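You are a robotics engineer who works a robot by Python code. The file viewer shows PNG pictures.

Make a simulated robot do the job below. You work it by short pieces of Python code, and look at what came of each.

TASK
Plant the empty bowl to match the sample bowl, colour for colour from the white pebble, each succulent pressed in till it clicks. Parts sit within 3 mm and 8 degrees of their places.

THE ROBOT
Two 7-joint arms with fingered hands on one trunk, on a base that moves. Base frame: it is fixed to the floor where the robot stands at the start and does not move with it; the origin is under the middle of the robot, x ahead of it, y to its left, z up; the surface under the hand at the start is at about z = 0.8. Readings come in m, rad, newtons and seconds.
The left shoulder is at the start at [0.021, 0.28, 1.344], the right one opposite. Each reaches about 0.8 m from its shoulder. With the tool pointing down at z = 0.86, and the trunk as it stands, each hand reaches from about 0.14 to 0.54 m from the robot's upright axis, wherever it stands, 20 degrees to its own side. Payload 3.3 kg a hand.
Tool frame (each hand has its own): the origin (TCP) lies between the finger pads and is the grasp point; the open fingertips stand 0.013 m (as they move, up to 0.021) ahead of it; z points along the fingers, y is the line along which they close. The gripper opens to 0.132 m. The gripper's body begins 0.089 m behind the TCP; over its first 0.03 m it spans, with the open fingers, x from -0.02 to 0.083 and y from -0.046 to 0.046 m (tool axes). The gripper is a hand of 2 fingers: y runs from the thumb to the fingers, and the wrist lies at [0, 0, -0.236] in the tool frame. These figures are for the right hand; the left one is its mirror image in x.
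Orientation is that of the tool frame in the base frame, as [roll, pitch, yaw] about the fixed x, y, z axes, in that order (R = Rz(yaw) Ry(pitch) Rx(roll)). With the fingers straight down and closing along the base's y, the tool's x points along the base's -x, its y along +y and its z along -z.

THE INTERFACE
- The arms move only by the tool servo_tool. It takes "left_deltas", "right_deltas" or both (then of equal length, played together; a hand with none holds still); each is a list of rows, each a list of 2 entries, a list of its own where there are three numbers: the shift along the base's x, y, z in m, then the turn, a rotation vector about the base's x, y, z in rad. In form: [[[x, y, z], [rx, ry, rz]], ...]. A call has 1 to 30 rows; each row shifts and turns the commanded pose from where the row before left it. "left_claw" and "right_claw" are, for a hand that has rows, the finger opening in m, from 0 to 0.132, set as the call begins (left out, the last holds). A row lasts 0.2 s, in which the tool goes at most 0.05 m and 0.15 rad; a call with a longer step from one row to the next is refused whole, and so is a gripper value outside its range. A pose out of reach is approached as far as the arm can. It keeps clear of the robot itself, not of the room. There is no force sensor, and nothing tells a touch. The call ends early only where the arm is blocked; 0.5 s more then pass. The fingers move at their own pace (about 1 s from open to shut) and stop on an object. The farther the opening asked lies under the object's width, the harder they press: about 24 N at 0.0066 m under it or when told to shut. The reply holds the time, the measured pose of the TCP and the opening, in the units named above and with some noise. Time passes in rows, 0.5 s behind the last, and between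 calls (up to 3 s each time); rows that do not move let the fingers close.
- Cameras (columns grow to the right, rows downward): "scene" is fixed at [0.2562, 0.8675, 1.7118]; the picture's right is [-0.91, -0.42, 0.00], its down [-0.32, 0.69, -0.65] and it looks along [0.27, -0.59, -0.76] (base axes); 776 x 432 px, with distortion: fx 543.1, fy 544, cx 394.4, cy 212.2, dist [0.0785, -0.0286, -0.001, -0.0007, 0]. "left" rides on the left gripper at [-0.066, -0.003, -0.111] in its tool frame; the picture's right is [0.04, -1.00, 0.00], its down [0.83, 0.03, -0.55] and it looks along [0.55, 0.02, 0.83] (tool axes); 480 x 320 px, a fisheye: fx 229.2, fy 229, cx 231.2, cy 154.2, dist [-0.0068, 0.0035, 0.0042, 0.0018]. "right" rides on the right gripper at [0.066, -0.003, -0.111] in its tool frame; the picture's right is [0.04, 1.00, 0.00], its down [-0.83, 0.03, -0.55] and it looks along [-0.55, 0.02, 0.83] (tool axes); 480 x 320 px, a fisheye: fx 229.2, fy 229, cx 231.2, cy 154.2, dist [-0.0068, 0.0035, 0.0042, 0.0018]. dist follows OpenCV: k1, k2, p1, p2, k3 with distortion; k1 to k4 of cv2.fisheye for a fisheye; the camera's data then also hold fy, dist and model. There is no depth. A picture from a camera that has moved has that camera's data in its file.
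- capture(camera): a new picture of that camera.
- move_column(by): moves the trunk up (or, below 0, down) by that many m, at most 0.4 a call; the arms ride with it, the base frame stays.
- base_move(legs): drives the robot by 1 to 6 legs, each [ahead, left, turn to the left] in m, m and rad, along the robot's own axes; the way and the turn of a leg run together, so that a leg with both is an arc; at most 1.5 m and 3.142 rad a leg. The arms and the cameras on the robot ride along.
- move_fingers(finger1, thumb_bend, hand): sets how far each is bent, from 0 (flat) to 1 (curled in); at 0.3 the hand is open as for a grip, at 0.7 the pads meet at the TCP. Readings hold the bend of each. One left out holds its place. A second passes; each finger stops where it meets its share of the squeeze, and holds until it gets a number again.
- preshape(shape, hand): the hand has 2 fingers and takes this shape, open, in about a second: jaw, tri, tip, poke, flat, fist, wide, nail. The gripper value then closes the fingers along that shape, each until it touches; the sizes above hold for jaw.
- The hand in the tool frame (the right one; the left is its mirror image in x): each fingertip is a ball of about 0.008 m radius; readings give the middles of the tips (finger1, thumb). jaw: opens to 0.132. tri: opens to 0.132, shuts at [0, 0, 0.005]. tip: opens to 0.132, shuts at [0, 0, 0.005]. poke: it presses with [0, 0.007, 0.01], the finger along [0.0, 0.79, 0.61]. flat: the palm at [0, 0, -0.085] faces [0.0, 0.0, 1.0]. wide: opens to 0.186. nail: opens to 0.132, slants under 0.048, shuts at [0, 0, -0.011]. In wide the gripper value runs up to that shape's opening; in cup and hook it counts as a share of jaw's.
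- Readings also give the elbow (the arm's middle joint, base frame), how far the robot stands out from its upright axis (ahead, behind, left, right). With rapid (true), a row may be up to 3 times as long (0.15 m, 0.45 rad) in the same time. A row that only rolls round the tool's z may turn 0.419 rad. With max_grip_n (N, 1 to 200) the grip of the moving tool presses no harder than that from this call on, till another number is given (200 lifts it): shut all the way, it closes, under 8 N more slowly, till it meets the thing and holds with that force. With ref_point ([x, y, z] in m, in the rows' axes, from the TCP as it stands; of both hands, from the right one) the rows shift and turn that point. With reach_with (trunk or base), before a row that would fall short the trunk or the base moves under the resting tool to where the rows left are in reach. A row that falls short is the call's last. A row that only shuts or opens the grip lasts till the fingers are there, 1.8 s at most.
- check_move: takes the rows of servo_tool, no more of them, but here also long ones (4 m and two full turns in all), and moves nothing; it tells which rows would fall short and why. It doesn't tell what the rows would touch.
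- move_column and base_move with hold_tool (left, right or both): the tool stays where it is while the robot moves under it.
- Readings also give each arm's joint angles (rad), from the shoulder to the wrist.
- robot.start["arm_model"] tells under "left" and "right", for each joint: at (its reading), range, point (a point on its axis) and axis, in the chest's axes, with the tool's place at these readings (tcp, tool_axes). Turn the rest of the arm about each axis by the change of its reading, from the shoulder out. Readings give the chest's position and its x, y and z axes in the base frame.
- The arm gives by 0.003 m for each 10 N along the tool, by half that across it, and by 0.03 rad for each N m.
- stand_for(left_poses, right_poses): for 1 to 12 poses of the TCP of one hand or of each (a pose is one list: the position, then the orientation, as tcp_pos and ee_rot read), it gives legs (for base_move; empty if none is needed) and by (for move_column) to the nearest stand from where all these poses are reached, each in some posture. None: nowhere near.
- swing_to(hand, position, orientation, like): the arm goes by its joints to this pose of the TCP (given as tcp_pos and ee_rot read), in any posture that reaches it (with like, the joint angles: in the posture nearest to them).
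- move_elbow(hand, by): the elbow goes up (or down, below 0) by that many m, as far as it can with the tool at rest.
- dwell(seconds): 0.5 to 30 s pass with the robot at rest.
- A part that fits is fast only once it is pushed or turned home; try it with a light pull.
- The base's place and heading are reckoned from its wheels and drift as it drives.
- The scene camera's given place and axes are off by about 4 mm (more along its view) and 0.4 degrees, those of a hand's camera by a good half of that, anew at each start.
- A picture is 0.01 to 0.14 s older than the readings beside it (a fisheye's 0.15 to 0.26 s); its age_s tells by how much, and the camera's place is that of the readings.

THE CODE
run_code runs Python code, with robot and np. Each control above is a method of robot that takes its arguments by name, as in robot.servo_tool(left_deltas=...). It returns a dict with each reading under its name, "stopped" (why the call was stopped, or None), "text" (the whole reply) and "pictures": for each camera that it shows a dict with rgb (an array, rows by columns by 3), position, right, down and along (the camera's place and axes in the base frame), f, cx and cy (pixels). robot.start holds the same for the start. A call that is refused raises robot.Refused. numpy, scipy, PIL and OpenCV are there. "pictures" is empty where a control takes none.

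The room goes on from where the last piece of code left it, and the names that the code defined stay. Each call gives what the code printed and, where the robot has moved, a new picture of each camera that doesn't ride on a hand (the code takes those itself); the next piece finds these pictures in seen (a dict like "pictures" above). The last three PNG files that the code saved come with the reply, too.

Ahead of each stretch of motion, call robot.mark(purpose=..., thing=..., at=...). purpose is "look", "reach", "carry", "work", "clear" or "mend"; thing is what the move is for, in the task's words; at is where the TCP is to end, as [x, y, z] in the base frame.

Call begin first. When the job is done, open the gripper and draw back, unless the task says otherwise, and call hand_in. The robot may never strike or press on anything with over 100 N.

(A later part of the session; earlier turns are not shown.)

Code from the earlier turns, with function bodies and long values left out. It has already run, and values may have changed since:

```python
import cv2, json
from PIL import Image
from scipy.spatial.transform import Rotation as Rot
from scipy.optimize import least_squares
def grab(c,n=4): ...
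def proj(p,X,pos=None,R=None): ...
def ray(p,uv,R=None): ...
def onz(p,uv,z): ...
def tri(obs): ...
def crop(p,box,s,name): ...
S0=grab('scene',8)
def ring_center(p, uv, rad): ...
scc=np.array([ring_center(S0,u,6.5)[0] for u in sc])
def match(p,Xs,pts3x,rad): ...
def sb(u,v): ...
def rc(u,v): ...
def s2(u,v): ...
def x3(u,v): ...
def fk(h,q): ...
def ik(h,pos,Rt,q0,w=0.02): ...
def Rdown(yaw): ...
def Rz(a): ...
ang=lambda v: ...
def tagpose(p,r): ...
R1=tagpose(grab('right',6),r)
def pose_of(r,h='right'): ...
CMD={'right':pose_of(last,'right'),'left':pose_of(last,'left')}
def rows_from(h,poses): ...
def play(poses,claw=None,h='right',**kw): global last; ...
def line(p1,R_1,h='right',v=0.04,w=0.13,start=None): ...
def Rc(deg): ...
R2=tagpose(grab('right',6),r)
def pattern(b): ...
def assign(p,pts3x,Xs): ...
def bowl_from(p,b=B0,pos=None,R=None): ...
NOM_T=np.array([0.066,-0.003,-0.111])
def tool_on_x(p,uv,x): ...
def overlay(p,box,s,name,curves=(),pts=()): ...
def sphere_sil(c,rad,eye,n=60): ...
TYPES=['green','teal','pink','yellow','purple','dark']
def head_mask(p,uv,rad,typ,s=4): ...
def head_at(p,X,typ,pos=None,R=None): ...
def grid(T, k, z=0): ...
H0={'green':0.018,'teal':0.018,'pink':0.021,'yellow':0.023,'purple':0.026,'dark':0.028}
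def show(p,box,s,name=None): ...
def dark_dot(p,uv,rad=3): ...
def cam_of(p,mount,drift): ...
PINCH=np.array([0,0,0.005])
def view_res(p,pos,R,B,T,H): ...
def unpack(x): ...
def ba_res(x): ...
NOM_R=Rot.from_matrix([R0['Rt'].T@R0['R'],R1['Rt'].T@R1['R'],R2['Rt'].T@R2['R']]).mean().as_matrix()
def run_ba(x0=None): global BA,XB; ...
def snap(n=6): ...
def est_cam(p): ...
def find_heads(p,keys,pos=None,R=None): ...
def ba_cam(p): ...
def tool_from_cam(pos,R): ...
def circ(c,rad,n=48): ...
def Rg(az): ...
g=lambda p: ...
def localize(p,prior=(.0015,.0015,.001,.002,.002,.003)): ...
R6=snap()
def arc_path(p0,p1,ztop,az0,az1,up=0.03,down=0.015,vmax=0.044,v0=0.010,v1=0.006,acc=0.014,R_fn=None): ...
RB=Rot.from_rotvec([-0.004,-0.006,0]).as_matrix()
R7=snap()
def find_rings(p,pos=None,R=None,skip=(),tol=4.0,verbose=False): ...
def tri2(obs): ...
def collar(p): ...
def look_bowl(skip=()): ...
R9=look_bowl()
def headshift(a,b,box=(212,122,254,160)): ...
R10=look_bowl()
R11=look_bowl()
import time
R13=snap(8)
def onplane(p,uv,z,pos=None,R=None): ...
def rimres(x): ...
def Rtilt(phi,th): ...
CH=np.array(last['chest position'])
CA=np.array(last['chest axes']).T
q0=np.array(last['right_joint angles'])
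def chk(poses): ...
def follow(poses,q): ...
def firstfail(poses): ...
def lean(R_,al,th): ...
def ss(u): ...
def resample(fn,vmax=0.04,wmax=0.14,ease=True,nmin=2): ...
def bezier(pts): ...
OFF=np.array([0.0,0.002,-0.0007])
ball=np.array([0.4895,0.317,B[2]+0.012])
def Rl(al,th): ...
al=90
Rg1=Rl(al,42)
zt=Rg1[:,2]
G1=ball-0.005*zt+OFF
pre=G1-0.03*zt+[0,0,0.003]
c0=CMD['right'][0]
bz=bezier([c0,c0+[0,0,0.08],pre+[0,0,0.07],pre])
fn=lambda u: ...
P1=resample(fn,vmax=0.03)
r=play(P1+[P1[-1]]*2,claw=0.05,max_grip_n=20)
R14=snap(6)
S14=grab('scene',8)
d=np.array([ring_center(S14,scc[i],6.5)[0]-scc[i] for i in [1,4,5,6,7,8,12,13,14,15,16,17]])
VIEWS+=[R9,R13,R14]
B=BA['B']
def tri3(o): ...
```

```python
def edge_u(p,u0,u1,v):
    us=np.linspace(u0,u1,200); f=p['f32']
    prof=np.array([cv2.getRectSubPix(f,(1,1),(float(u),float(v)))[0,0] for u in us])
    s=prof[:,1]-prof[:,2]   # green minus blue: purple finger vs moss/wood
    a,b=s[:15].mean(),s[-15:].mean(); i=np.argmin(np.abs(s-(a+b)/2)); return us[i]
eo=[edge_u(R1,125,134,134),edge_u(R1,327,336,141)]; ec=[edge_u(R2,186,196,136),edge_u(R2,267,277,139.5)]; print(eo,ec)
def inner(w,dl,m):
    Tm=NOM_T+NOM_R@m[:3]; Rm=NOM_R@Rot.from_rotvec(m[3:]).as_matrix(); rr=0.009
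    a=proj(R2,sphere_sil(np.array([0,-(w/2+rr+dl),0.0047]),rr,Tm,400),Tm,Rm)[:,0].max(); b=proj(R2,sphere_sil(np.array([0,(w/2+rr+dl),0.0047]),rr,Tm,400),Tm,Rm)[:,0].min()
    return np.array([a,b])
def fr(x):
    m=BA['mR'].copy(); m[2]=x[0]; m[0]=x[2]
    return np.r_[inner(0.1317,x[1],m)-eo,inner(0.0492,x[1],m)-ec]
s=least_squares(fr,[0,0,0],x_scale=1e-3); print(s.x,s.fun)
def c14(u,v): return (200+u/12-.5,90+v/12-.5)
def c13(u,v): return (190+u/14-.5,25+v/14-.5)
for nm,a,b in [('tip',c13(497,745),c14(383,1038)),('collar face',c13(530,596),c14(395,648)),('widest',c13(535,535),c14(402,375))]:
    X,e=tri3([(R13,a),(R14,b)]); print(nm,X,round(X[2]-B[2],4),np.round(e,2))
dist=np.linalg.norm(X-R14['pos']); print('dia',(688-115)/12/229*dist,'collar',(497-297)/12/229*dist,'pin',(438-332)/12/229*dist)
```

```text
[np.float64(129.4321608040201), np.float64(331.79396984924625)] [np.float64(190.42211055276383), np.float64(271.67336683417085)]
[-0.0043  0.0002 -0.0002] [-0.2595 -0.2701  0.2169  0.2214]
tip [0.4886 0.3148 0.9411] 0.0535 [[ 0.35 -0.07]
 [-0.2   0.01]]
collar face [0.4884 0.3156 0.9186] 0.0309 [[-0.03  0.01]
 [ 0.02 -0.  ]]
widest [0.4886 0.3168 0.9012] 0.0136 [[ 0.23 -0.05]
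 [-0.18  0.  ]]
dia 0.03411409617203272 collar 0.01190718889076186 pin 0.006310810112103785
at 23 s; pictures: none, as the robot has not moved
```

```python
def ba_res(x):
    u=unpack(x); pr=np.r_[.002,.002,.005,[.0035]*3]
    out=[u['mR']/pr,u['mL']/pr,u['mS']/np.r_[.003,.003,.008,[.006]*3],u['dr']/[.02,.02,.02],(u['H']-[H0[t] for t in TYPES])/0.02]
    pos,R=cam_of(S0,u['mS'],u['dr']); out.append(view_res(S0,pos,R,u['B'],u['T'],u['H']))
    for p,v in zip(VIEWS,u['v']):
        pos,R=cam_of(p,u['mR'] if p['cam']=='right' else u['mL'],u['dr'])
        pos=pos+v[:3];R=Rot.from_rotvec(v[3:]).as_matrix()@R
        out.append(v/np.r_[.001,.001,.0006,.0012,.0012,.002]); out.append(view_res(p,pos,R,u['B'],u['T'],u['H']))
    m=u['mR']; pp=proj(R2,PINCH,NOM_T+NOM_R@m[:3],NOM_R@Rot.from_rotvec(m[3:]).as_matrix())[0]-proj(R2,PINCH,NOM_T,NOM_R)[0]
    out.append((pp-[-0.7,0.2])/[0.5,0.9]); out.append([(m[2]+0.0043)/0.001])
    return np.concatenate(out)
run_ba(XB); B=BA['B']
for p in (R6,R7,R9,R10,R11,R13,R14):
    t,Rt=localize(p); print(t,'t-cmd',np.round((t-p['cmd'][0])*1000,1),'t-read',np.round((t-p['tcp'])*1000,1),np.round(Rot.from_matrix(Rt@p['cmd'][1].T).as_rotvec()*1000,1))
print('first grasp: collar in tool',(grid(BA['T'],(0,2))-R6['tool'])@R6['toolR'])
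for nm,a,b in [('tip',c13(497,745),c14(383,1038)),('collar face',c13(530,596),c14(395,648)),('widest',c13(535,535),c14(402,375))]:
    X,e=tri3([(R13,a),(R14,b)]); print(nm,X,round(X[2]-B[2],4),np.round(e,2))
```

```text
B [0.4735 0.3096 0.8891 3.3077 0.053  0.102 ] +- [0.5 0.6 0.8 1.4 0.1 0.2]
T [ 0.4226 -0.0423  0.836   0.166   0.0542  0.0521] +- [0.7 0.9 0.9 1.7 0.1 0.1]
H [0.0142 0.0144 0.0176 0.0202 0.0223 0.0282] +- [0.5 0.5 0.4 0.6 0.4 0.9]
mR [ 0.      0.0001 -0.0039 -0.0029  0.0025  0.001 ] +- [0.3 0.5 0.7 0.7 1.1 1.1]
mL [-0.0001  0.001  -0.004  -0.0003 -0.002   0.0001] +- [1.  0.9 1.  1.3 1.3 1.5]
mS [-0.0005  0.0004 -0.0023 -0.007   0.0023 -0.0003] +- [1.8 1.4 2.3 1.1 1.5 1.7]
dr [-0.0006  0.0063  0.0051] +- [1.  1.1 1.6]
rms 0.5549140958037432
[[-0.5 -0.2 -0.5 -0.2 -0.5  1.1]
 [ 0.4  0.1  0.5 -0.7 -0.4 -0.4]
 [ 0.8 -0.8  0.8  0.8  0.9 -0.8]
 [-0.  -0.4  0.1  0.1  0.6  1. ]
 [ 0.7 -1.6  0.1 -0.4 -0.2 -1.4]
 [-0.6  0.1 -0.2  0.3  0.7  1.6]
 [-2.   1.5  1.1  0.5 -0.2  0.2]
 [-0.5  0.8 -0.2  0.5  0.3 -0.2]
 [ 0.1  0.5 -0.1 -0.   0.   0.3]
 [ 0.3  0.6 -0.1 -0.  -0.   0.3]
 [-0.1  0.4 -0.6 -0.2 -0.3 -0.2]
 [-0.1  0.  -0.8  0.5 -0.3 -1.9]
 [ 1.  -1.5  0.2 -0.2 -0.3 -0.9]]
[0.4067 0.0611 0.8562] t-cmd [-0.3 -1.3  0.9] t-read [-0.  -0.5  0.7] [4.3 7.  0.3]
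[0.492  0.3602 0.9528] t-cmd [-0.7 -1.5  1.1] t-read [-1.4  1.4  1.6] [4.8 2.  0.6]
[0.4927 0.3605 0.9091] t-cmd [-0.4 -2.2  1.1] t-read [-0.9  1.  -0.4] [4.2 1.8 0.4]
[0.4935 0.3606 0.9071] t-cmd [ 0.5 -2.   4.2] t-read [-0.5  0.6  0.5] [4.8 2.1 0.1]
[0.4935 0.3607 0.903 ] t-cmd [ 0.4 -2.   4.1] t-read [-0.6  2.3  1.1] [ 3.5  0.9 -0.8]
[0.4929 0.3607 0.9106] t-cmd [-0.1 -2.   0.7] t-read [-0.5  0.8 -0.3] [ 2.2  0.9 -1. ]
[0.4899 0.292  0.9263] t-cmd [ 0.6 -3.6  0.5] t-read [ 0.1 -1.   0.4] [1.5 1.9 1.6]
first grasp: collar in tool [0.0014 0.0005 0.0202]
tip [0.4887 0.3142 0.9427] 0.0536 [[ 0.35 -0.07]
 [-0.2   0.01]]
collar face [0.4885 0.315  0.9201] 0.031 [[-0.03  0.01]
 [ 0.02 -0.  ]]
widest [0.4886 0.3162 0.9027] 0.0136 [[ 0.23 -0.05]
 [-0.18  0.  ]]
at 23 s; pictures: none, as the robot has not moved
```

```python
ball=np.array([0.4886,0.3160,B[2]+0.0125])
tg=ball-0.005*R14['toolR'][:,2]; p0,Rr=CMD['right']; tg=p0+tg-R14['tool']+[0,-0.0005,0]
r=play(line(tg,Rr,v=0.014)+[(tg,Rr)])
sock=ball
R15=snap(4); R15['heads']={}; find_rings(R15,tol=12); localize(R15); print(list(R15['rings']),(ball-R15['tool'])@R15['toolR'],R15['tool']-R15['cmd'][0])
def pinch_px(): m=BA['mR']; return proj(R2,PINCH,NOM_T+NOM_R@m[:3],NOM_R@Rot.from_rotvec(m[3:]).as_matrix())
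overlay(R15,(130,70,330,210),6,'a.png',[],[(proj(R15,ball,R15['pos'],R15['Rw']),(255,0,0)),(pinch_px(),(0,0,255))]);
```

```text
t=24.4 n=4 tcp=[0.4892 0.3127 0.9066] err_mm=[ 1.2 -3.1  1.8] rot_mrad=[2. 2. 1.] w=0.0491 stopped=None
[1, 2, 3, 7, 8, 11, 12, 13, 17, 18] [ 0.0005 -0.0003  0.0066] [ 0.0003 -0.0038  0.002 ]
at 24 s; pictures: scene, a.png
```

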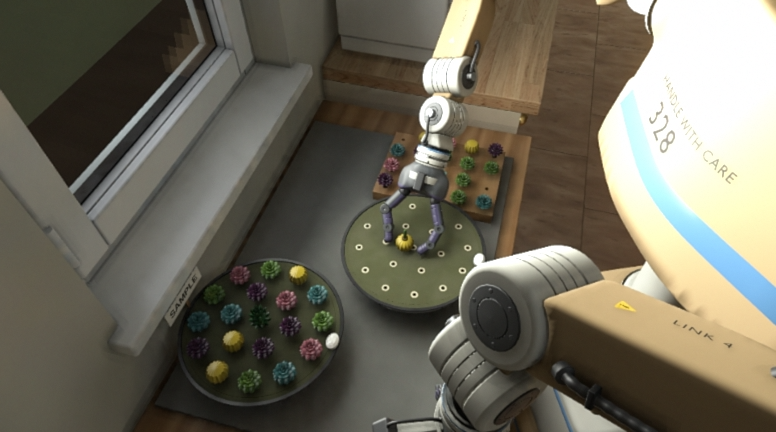

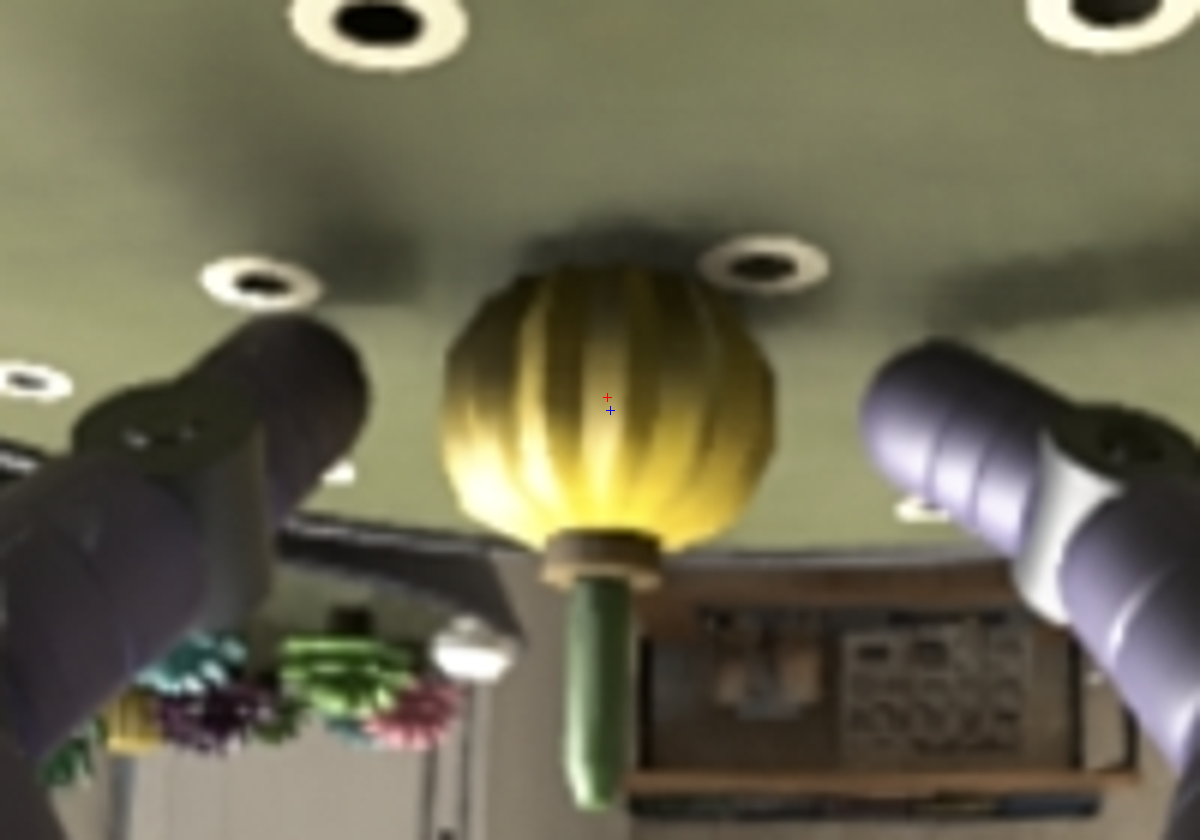

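```python
p0,Rr=CMD['right']
r=play([(p0+[0,0.0003,-0.0005],Rr)]*3,claw=0.0,max_grip_n=15); print(r['right_fingertips'])
R16=snap(4); R16['heads']={}; find_rings(R16,tol=12); localize(R16); print(list(R16['rings']),(ball-R16['tool'])@R16['toolR'],R16['tool']-R16['cmd'][0])
overlay(R16,(130,70,330,210),6,'a.png',[],[(proj(R16,ball,R16['pos'],R16['Rw']),(255,0,0)),(pinch_px(),(0,0,255))]);
R16b=snap(16); crop(R16b,(165,150,235,205),18,'b.png')
```

```text
t=25.9 n=3 tcp=[0.4875 0.3146 0.9045] err_mm=[-0.5 -1.5  0.2] rot_mrad=[2. 2. 1.] w=0.0285 stopped=None
[[0.0002, 0.0221, 0.0052], [0.0, -0.0209, 0.0044]]
[1, 2, 3, 4, 7, 8, 11, 12, 13, 17, 18] [ 0.0009 -0.0005  0.0036] [ 0.     -0.0018  0.0006]
at 26 s; pictures: scene, a.png, b.png
```

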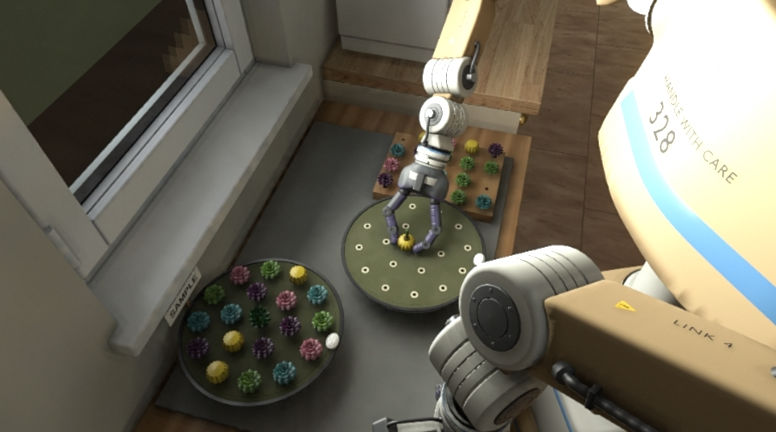

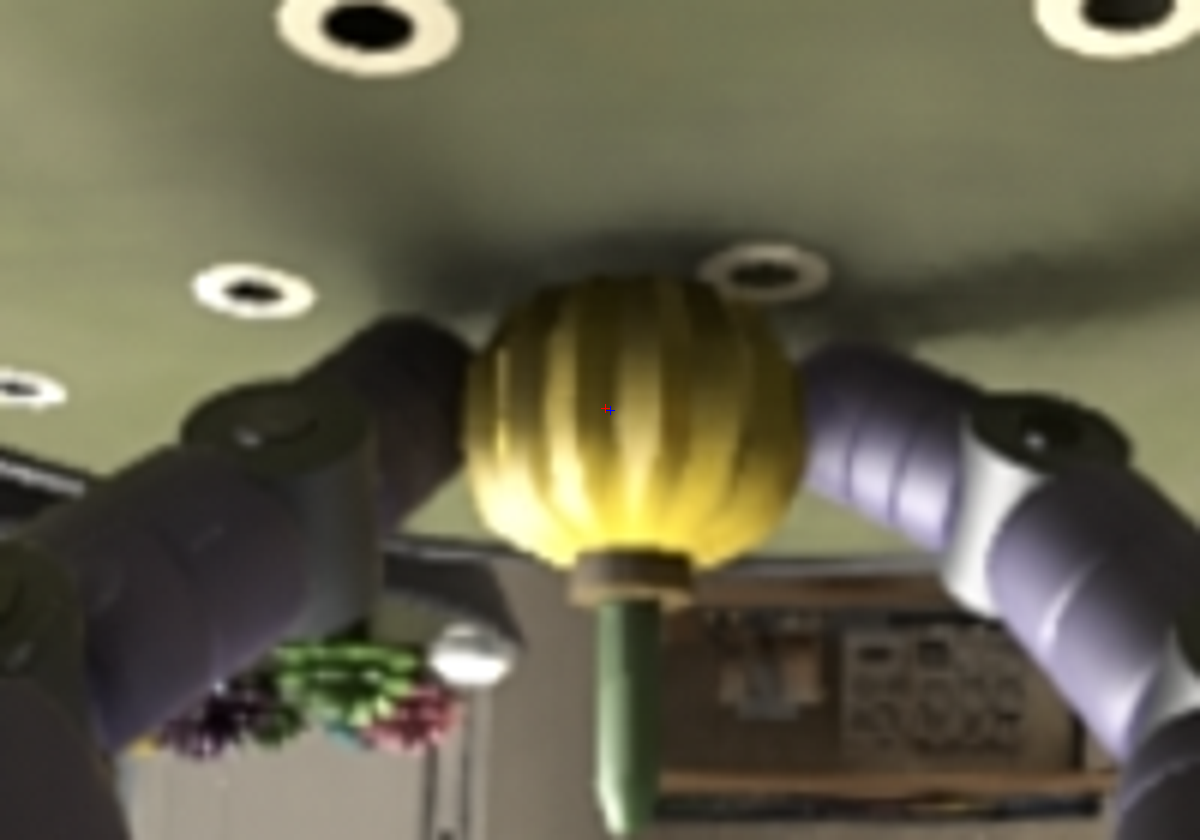

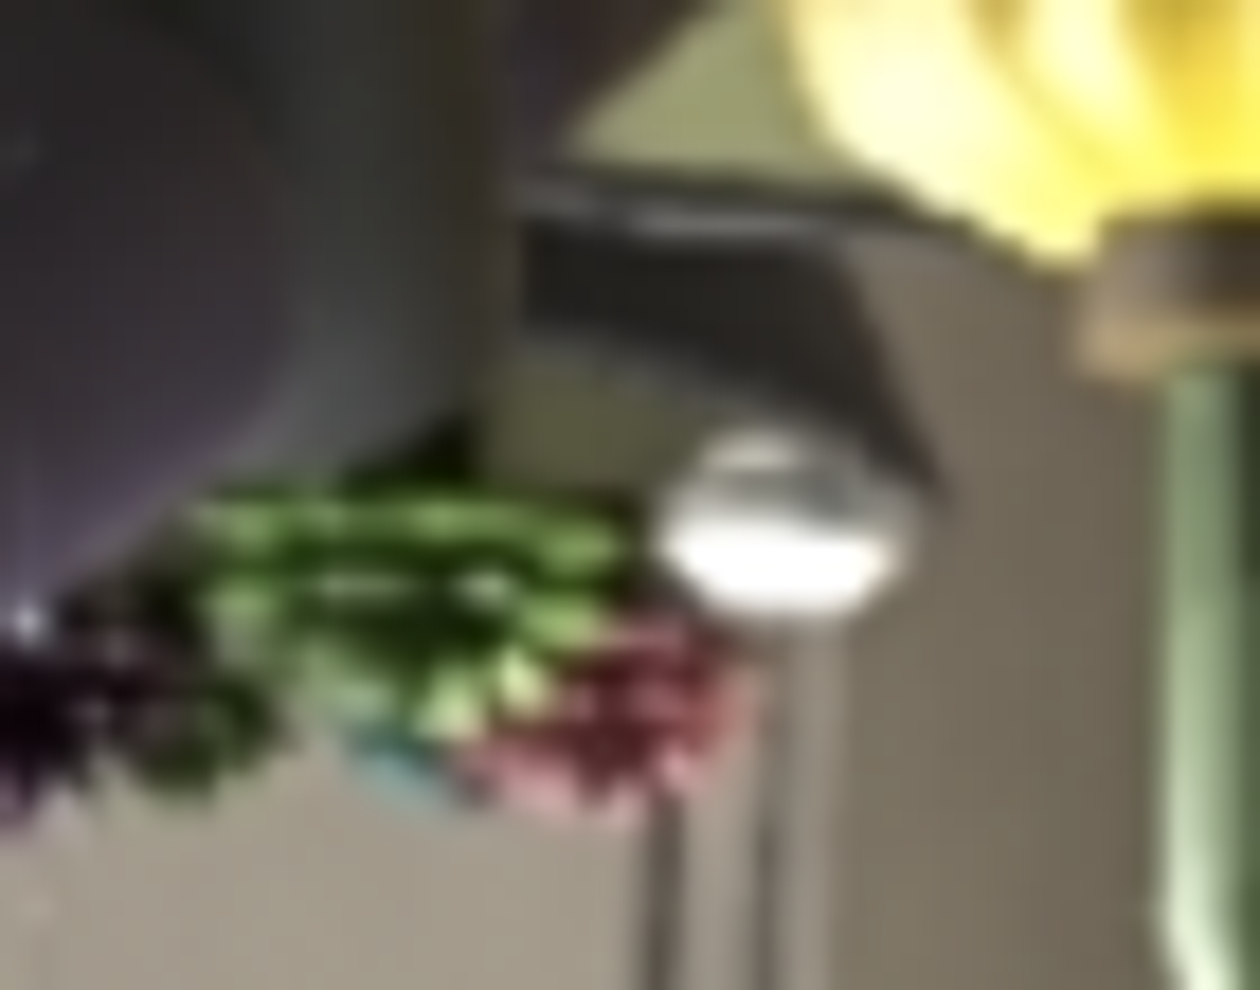

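```python
b0=CMD['right'][0]+0.005*CMD['right'][1][:,2]
b1=np.array([0.47,0.25,B[2]+0.021])+[0,0.0025,-0.0007]
bz=bezier([b0,b0+[0,0,0.045],b1+[0,0,0.04],b1])
def fn(u):
    Rr=Rl(90,42-80*ss((u-0.1)/0.8)); return (bz(u)-0.005*Rr[:,2],Rr)
P=resample(fn,vmax=0.02); print(len(P),firstfail(P))
robot.mark(purpose='mend',thing='yellow succulent, laid on its side',at=[float(v) for v in P[-1][0]])
r=play(P+[P[-1]]*2); print(r['right_elbow'],r['right_joint angles'])
R17=snap(4); R17['heads']={}; find_rings(R17,tol=12); localize(R17); print(list(R17['rings']),R17['tool']+0.005*R17['toolR'][:,2]-[0,0,B[2]],R17['tool']-R17['cmd'][0],headshift(R16,R17))
crop(R17,(0,0,480,320),3,'a.png'); crop(grab('left',8),(380,30,480,160),8,'c.png')
```

```text
14 (12, 'joint 3, 5 at its end (1 is at the shoulder)')
t=29.6 n=16 tcp=[0.4711 0.2559 0.9258] err_mm=[ 1.1  0.3 12.5] rot_mrad=[19. -1.  1.] w=0.0281 stopped=None
[0.3994, 0.2723, 1.2862] [1.445, -0.267, -2.531, 0.852, -1.449, 0.59, 0.051]
[0, 1, 5, 6, 8, 9, 10, 11] [0.4694 0.255  0.0325] [-0.0006  0.0025  0.0122] (array([ 1.19, -8.43]), 0.45)
at 30 s; pictures: scene, a.png, c.png
```

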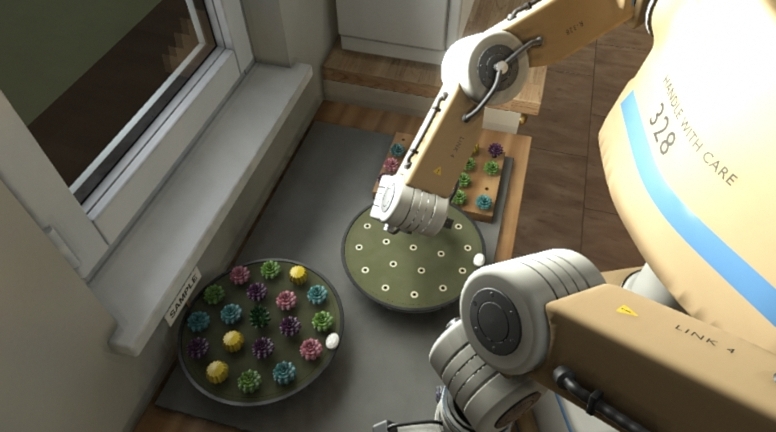

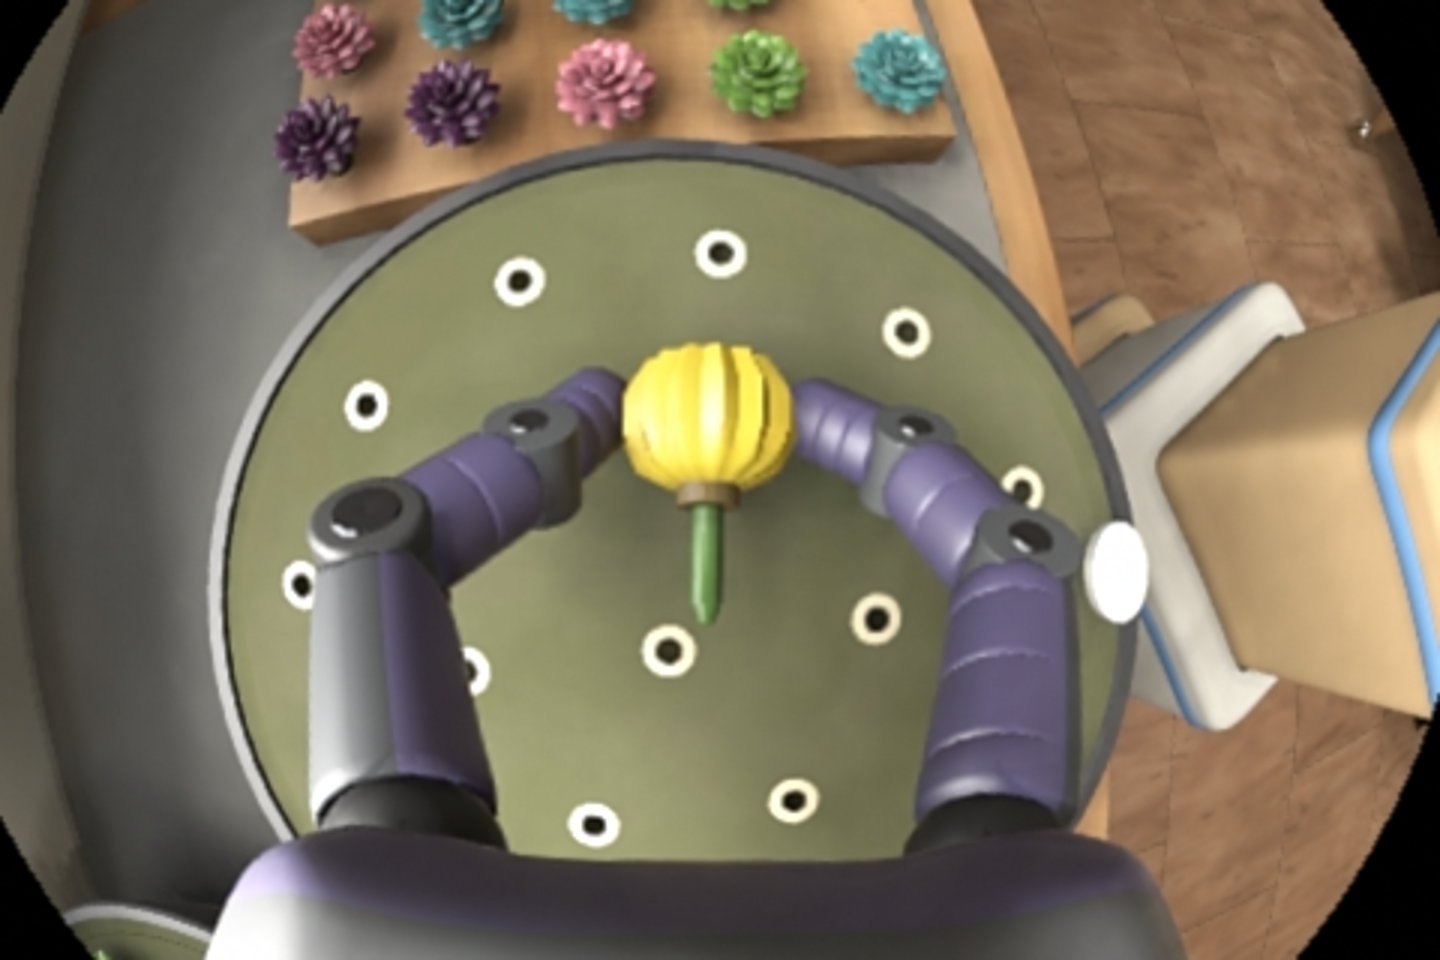

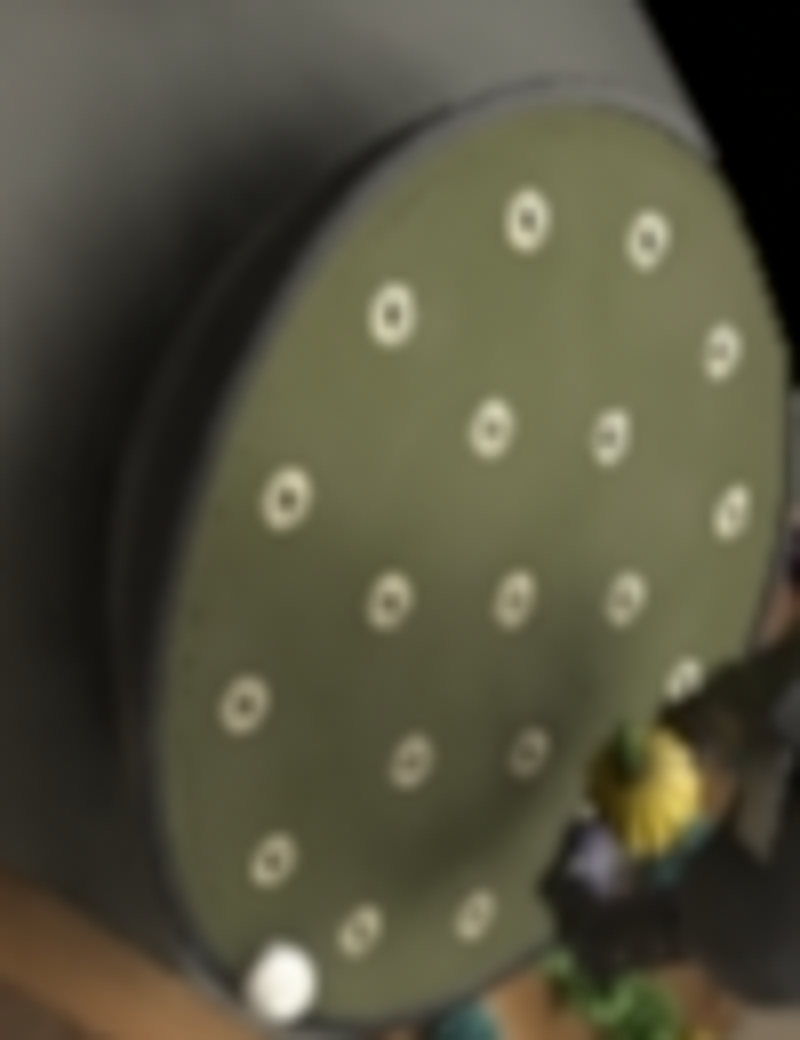

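```python
print(r['text'][:900])
a=overlay(R16,(195,100,280,215),8,None);b=overlay(R17,(195,100,280,215),8,None);Image.fromarray(np.hstack([a,b])).save('b.png')
t=robot.check_move(right_deltas=[[[0,0,0],[0,0,0]]])['text']; print(t)
for i,(p,Rr) in enumerate(P[-4:]): print(p,p+Rr@np.array(r['right_fingertips'][0]),Rot.from_matrix(Rr@P[-1][1].T).as_rotvec())
```

```text
time: 29.6
left_tcp_pos: [0.261, 0.691, 1.0977]
left_ee_rot: [-3.14, -0.001, -2.534]
left_width: 0.1318
left_shape: jaw
left_bend: [0.3, 0.3]
left_fingertips: [[0.0, 0.0741, 0.0043], [-0.0002, -0.0746, 0.0052]]
left_joint angles: [2.044, 0.422, -2.1, 1.67, -1.204, 0.391, -1.936]
left_elbow: [0.0608, 0.7267, 1.4578]
right_tcp_pos: [0.4711, 0.2559, 0.9258]
right_ee_rot: [-3.133, -0.648, -1.575]
right_width: 0.0281
right_shape: jaw
right_bend: [0.61, 0.63]
right_fingertips: [[0.0002, 0.0221, 0.0052], [-0.0005, -0.0203, 0.0037]]
right_joint angles: [1.445, -0.267, -2.531, 0.852, -1.449, 0.59, 0.051]
right_elbow: [0.3994, 0.2723, 1.2862]
right hand out of reach, approached as far as the arm can: row 13 (row 13: joint 3, 5 at its end (1 is at the shoulder); short by 0.006 m and 0.017 rad)
right joints allow a turn about the tool's z of: [2.967, -2.967]
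trunk travel left (down, up): [-0.625, 0.
every row is in reach
right fingertips at the last pose, as now bent (base frame): [[0.448, 0.252, 0.922], [0.491, 0.253, 0.923]]
[0.4731 0.2665 0.9363] [0.451  0.2638 0.9317] [0.1519 0.     0.0009]
[0.4714 0.2608 0.9302] [0.4493 0.2575 0.926 ] [0.0323 0.     0.0002]
[0.4701 0.2562 0.9197] [0.4481 0.2528 0.9156] [0. 0. 0.]
[0.47   0.2556 0.9133] [0.4479 0.2522 0.9092] [0. 0. 0.]
at 30 s; pictures: scene, b.png
```

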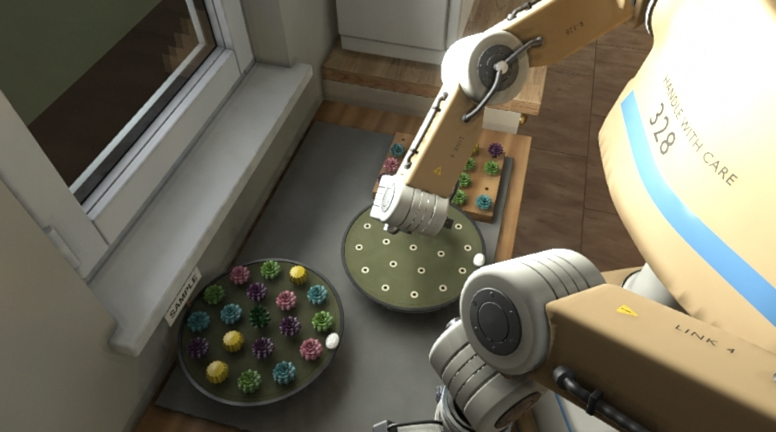

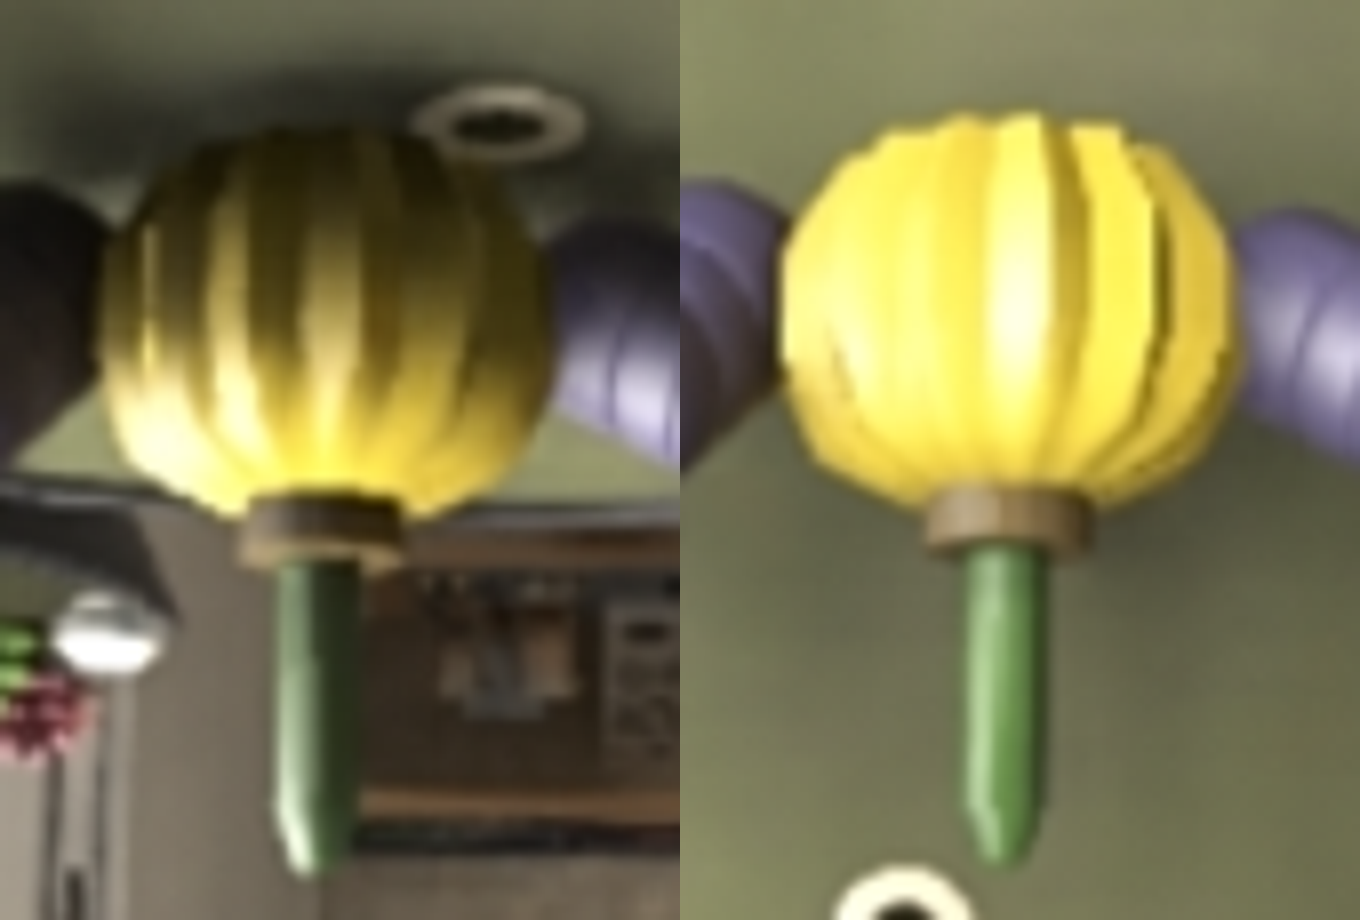

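```python
CMD['right']=(R17['tool']+[0,0.002,-0.0007],Rot.from_rotvec([-0.002,-0.002,-0.001]).as_matrix()@R17['toolR'])
_play=play
def play(poses,claw=None,h='right',**kw):
    i,w=firstfail(poses)
    assert i is None,(i,w)
    r=_play(poses,claw,h,**kw)
    assert 'out of reach' not in r['text'] and r['stopped'] is None, r['text']
    return r
for b1,th in [((0.467,0.243),36),((0.462,0.238),36),((0.465,0.24),34)]:
    Rr=Rl(90,-th); tg=np.array([b1[0],b1[1]+0.002,B[2]+0.0185-0.0007])-0.005*Rr[:,2]
    P=line(tg,Rr,v=0.007); P+=[P[-1]]*2; ff=firstfail(P); print(b1,th,ff)
    if ff[0] is None: break
r=play(P)
R18=snap(4); R18['heads']={}; find_rings(R18,tol=12); localize(R18); print(list(R18['rings']),R18['tool']+0.005*R18['toolR'][:,2]-[0,0,B[2]],R18['tool']-R18['cmd'][0],headshift(R17,R18))
crop(R18,(100,50,380,260),5,'a.png')
```

```text
(0.467, 0.243) 36 (None, '')
t=30.7 n=5 tcp=[0.4669 0.2419 0.9112] err_mm=[-0.1 -6.1  0.3] rot_mrad=[ 7.  1. -4.] w=0.0281 stopped=None
[0, 1, 8, 9, 10, 11, 12] [0.4671 0.2405 0.0178] [ 0.0001 -0.0045 -0.    ] (array([-0.05, -0.02]), 1.0)
at 31 s; pictures: scene, a.png
```

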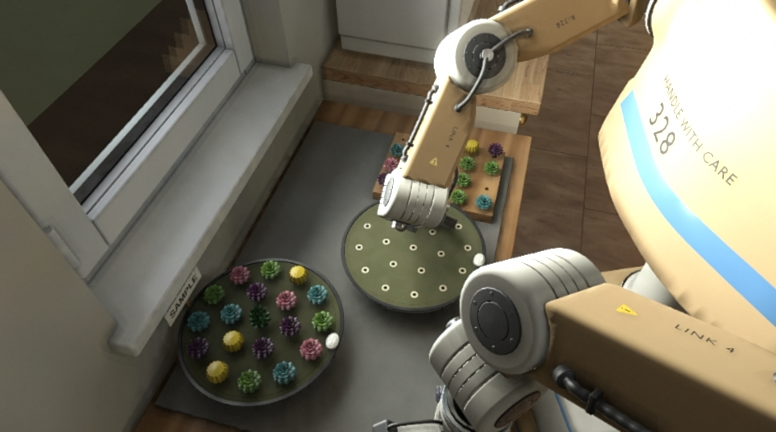

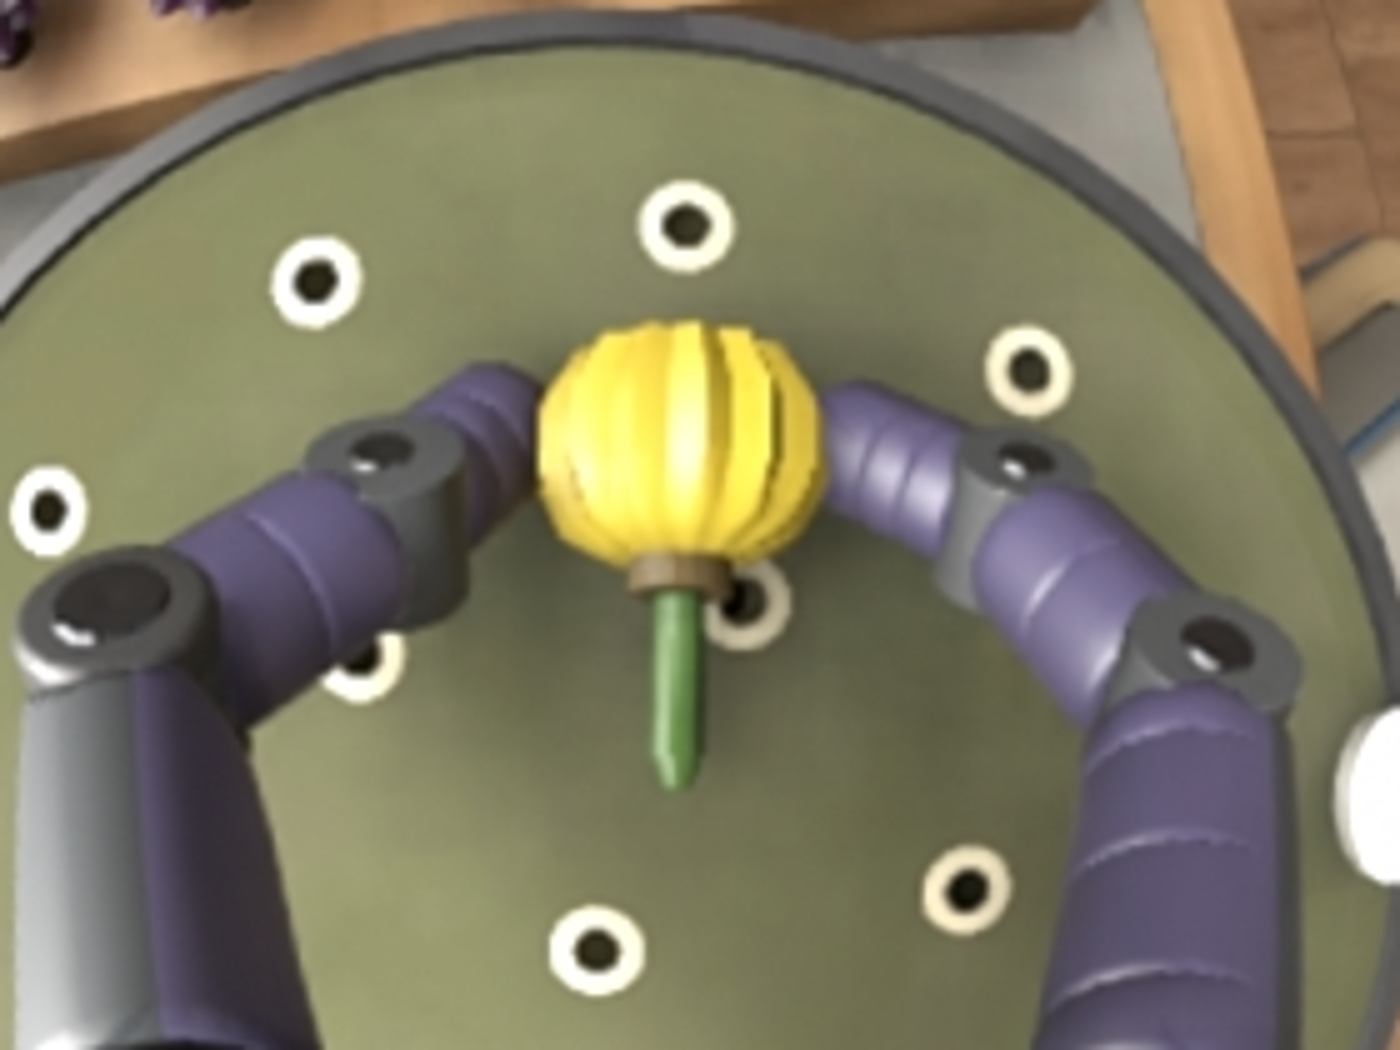

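```python
r=play([CMD['right']]*4,claw=0.042)
time.sleep(1)
R19=snap(4); R19['heads']={}; find_rings(R19,tol=12); localize(R19); print(list(R19['rings']),R19['tool']-R19['cmd'][0],headshift(R18,R19))
crop(R19,(100,50,380,260),5,'a.png');crop(grab('left',8),(400,90,480,160),10,'c.png')
```

```text
t=32.3 n=4 tcp=[0.4669 0.2419 0.9112] err_mm=[-0.1 -6.1  0.3] rot_mrad=[ 6.  1. -3.] w=0.0421 stopped=None
[0, 1, 8, 9, 10, 11] [ 0.0003 -0.0047  0.0003] (array([1.04, 2.19]), 0.67)
at 32 s; pictures: scene, a.png, c.png
```

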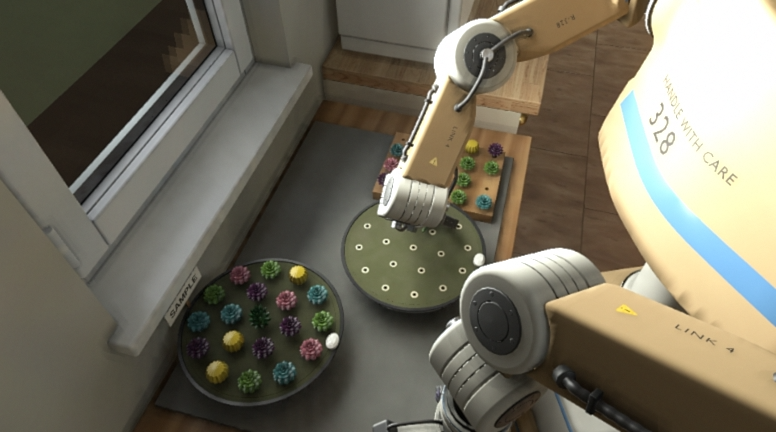

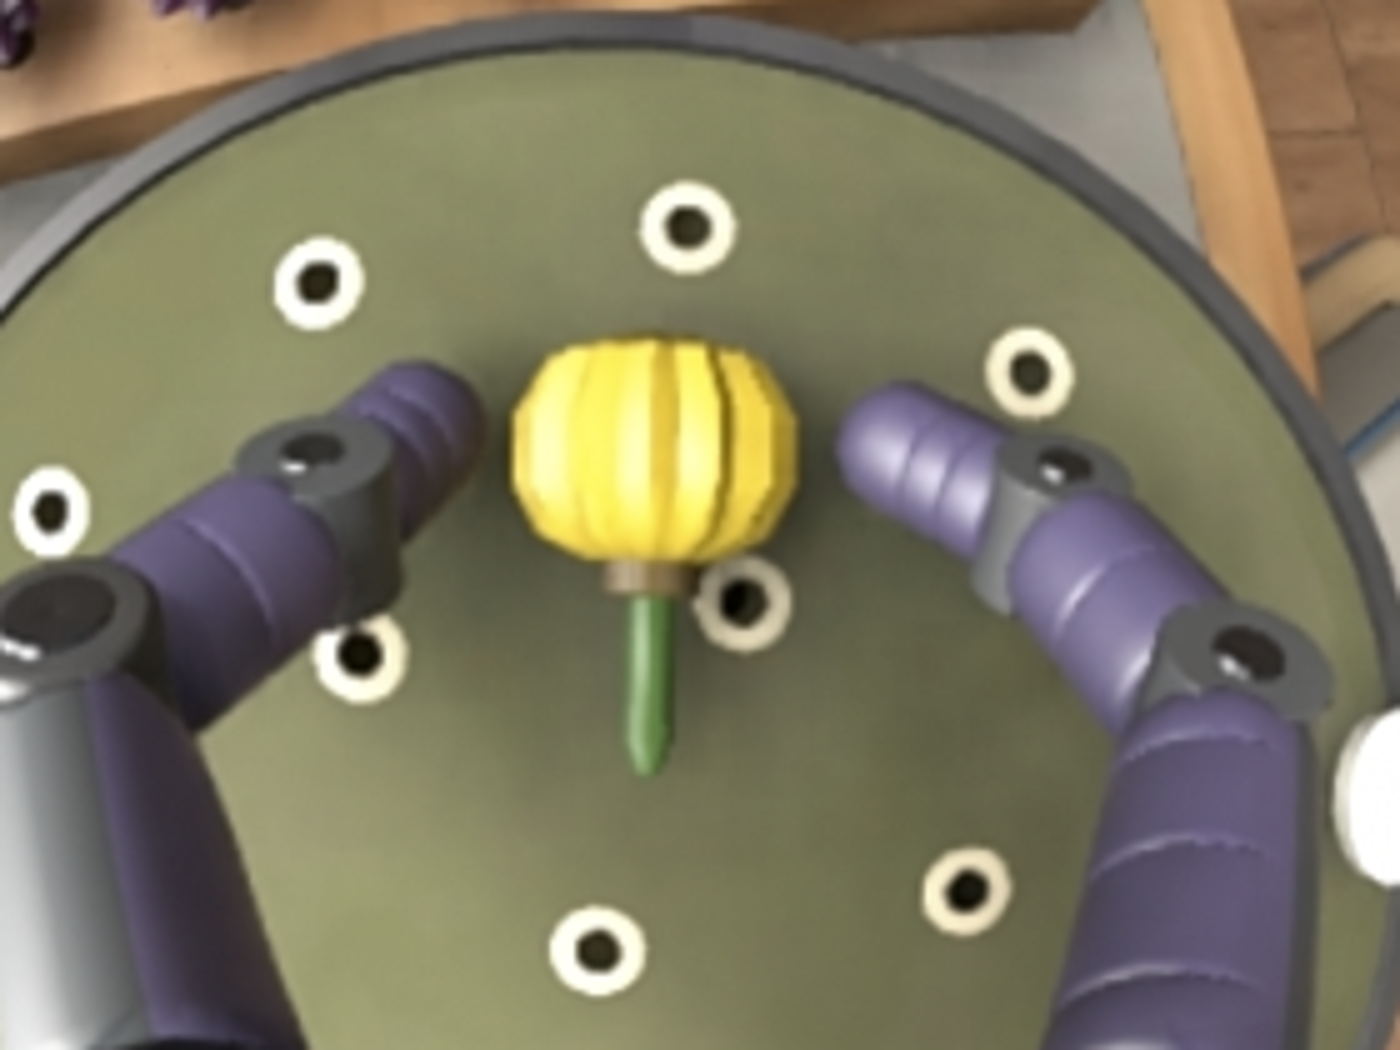

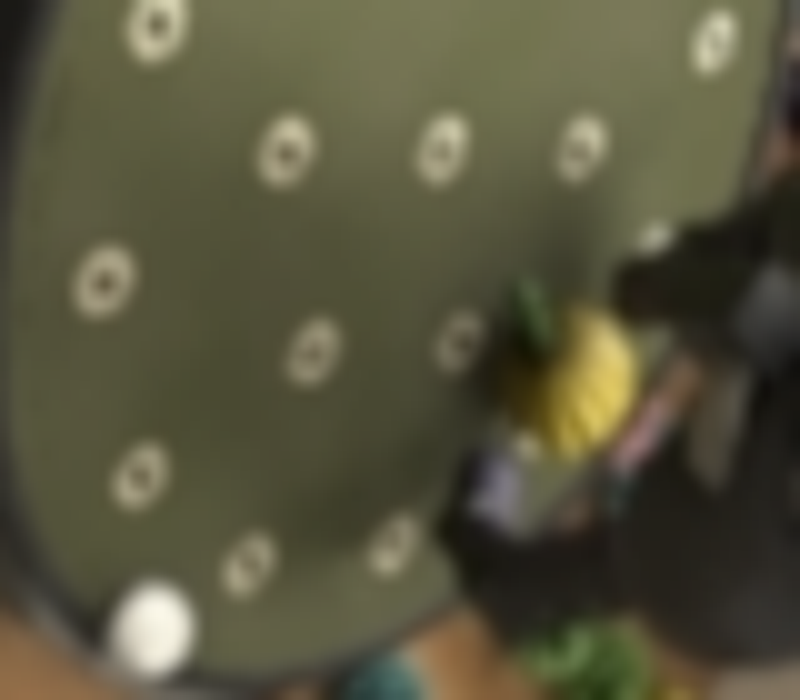

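```python
c5=lambda u,v:(100+u/5-.5,50+v/5-.5)
hz=B[2]+0.015
Lp={n:onplane(R19,c5(*uv),hz)[0] for n,uv in dict(top=(657,334),wide=(655,452),collar=(651,595),tip=(646,775)).items()}; print(Lp)
dv=Lp['tip']-Lp['top']; azp=np.degrees(np.arctan2(dv[1],dv[0])); print(azp,np.linalg.norm(dv)); dv/=np.linalg.norm(dv)
ball=Lp['wide']-0.002*dv; print(ball,(ball-Lp['top'])@dv)
b0=CMD['right'][0]+0.005*CMD['right'][1][:,2]
b1=ball+[0,0.0035,0.0005]-0.006*dv+[0,0,0.003]
def fn(u):
    Rr=Rl(90+(azp-90)*u,-36+92*u); return (b0+(b1-b0)*u+[0,0,0.006*np.sin(np.pi*u)]-0.005*Rr[:,2],Rr)
P=resample(fn,vmax=0.02); print(len(P),firstfail(P))
robot.mark(purpose='mend',thing='yellow succulent, gripped anew',at=[float(v) for v in P[-1][0]])
r=play(P+[P[-1]]*2,claw=0.056); print(r['right_elbow'],r['right_joint angles'])
R20=snap(6); R20['heads']={}; find_rings(R20,tol=12,verbose=True)
crop(R20,(0,0,480,320),3,'a.png')
```

```text
{'top': array([0.4678, 0.2265, 0.9041]), 'wide': array([0.4676, 0.2412, 0.9041]), 'collar': array([0.4676, 0.2587, 0.9041]), 'tip': array([0.4676, 0.281 , 0.9041])}
90.1677152469966 0.05450778031399811
[0.4676 0.2392 0.9041] 0.01274221979937604
14 (None, '')
t=36.4 n=16 tcp=[0.4684 0.2272 0.9102] err_mm=[ 0.8 -5.4 -0.2] rot_mrad=[ 6.  5. -0.] w=0.0554 stopped=None
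[0.4549, -0.1243, 1.2629] [1.009, 1.223, -2.187, 1.85, 0.347, 0.154, -0.674]
0 [-15.09   5.5 ] 3.91 2.5 177 143 181 False
1 [ 0.75 -0.35] 3.84 2.55 129 143 209 False
2 [15.53  9.76] 9.0 3.65 124 121 125 False
3 [ 1.11 -0.13] 4.5 3.31 184 165 230 False
4 [ 8.19 -8.38] 4.08 2.27 189 162 207 False
5 [0.74 0.22] 3.73 1.83 177 176 192 False
6 [9.36 2.61] 6.74 1.91 124 100 124 False
7 [ 0.85 -0.23] 4.13 2.92 137 160 218 False
8 [ 1.05 -0.19] 4.86 4.54 88 129 157 True
9 [ 1.63 -0.12] 6.98 6.29 66 156 229 False
10 [ 1.56 -0.03] 5.86 5.25 59 184 218 True
11 [ 1.33 -0.07] 4.36 3.38 181 163 227 False
12 [ 1.04 -0.18] 3.36 2.3 205 168 220 False
13 [ 1.41 -0.1 ] 3.05 1.76 173 169 200 False
14 [ 7.36 -6.17] 5.9 1.5 133 132 134 False
15 [-8.38 -4.27] 3.82 1.41 177 176 194 False
16 [7.38 1.04] 3.01 1.45 130 126 139 False
17 [-5.16 12.27] 6.16 1.64 245 165 239 False
18 [0.23 4.42] 3.86 2.07 179 161 170 False
at 36 s; pictures: scene, a.png
```

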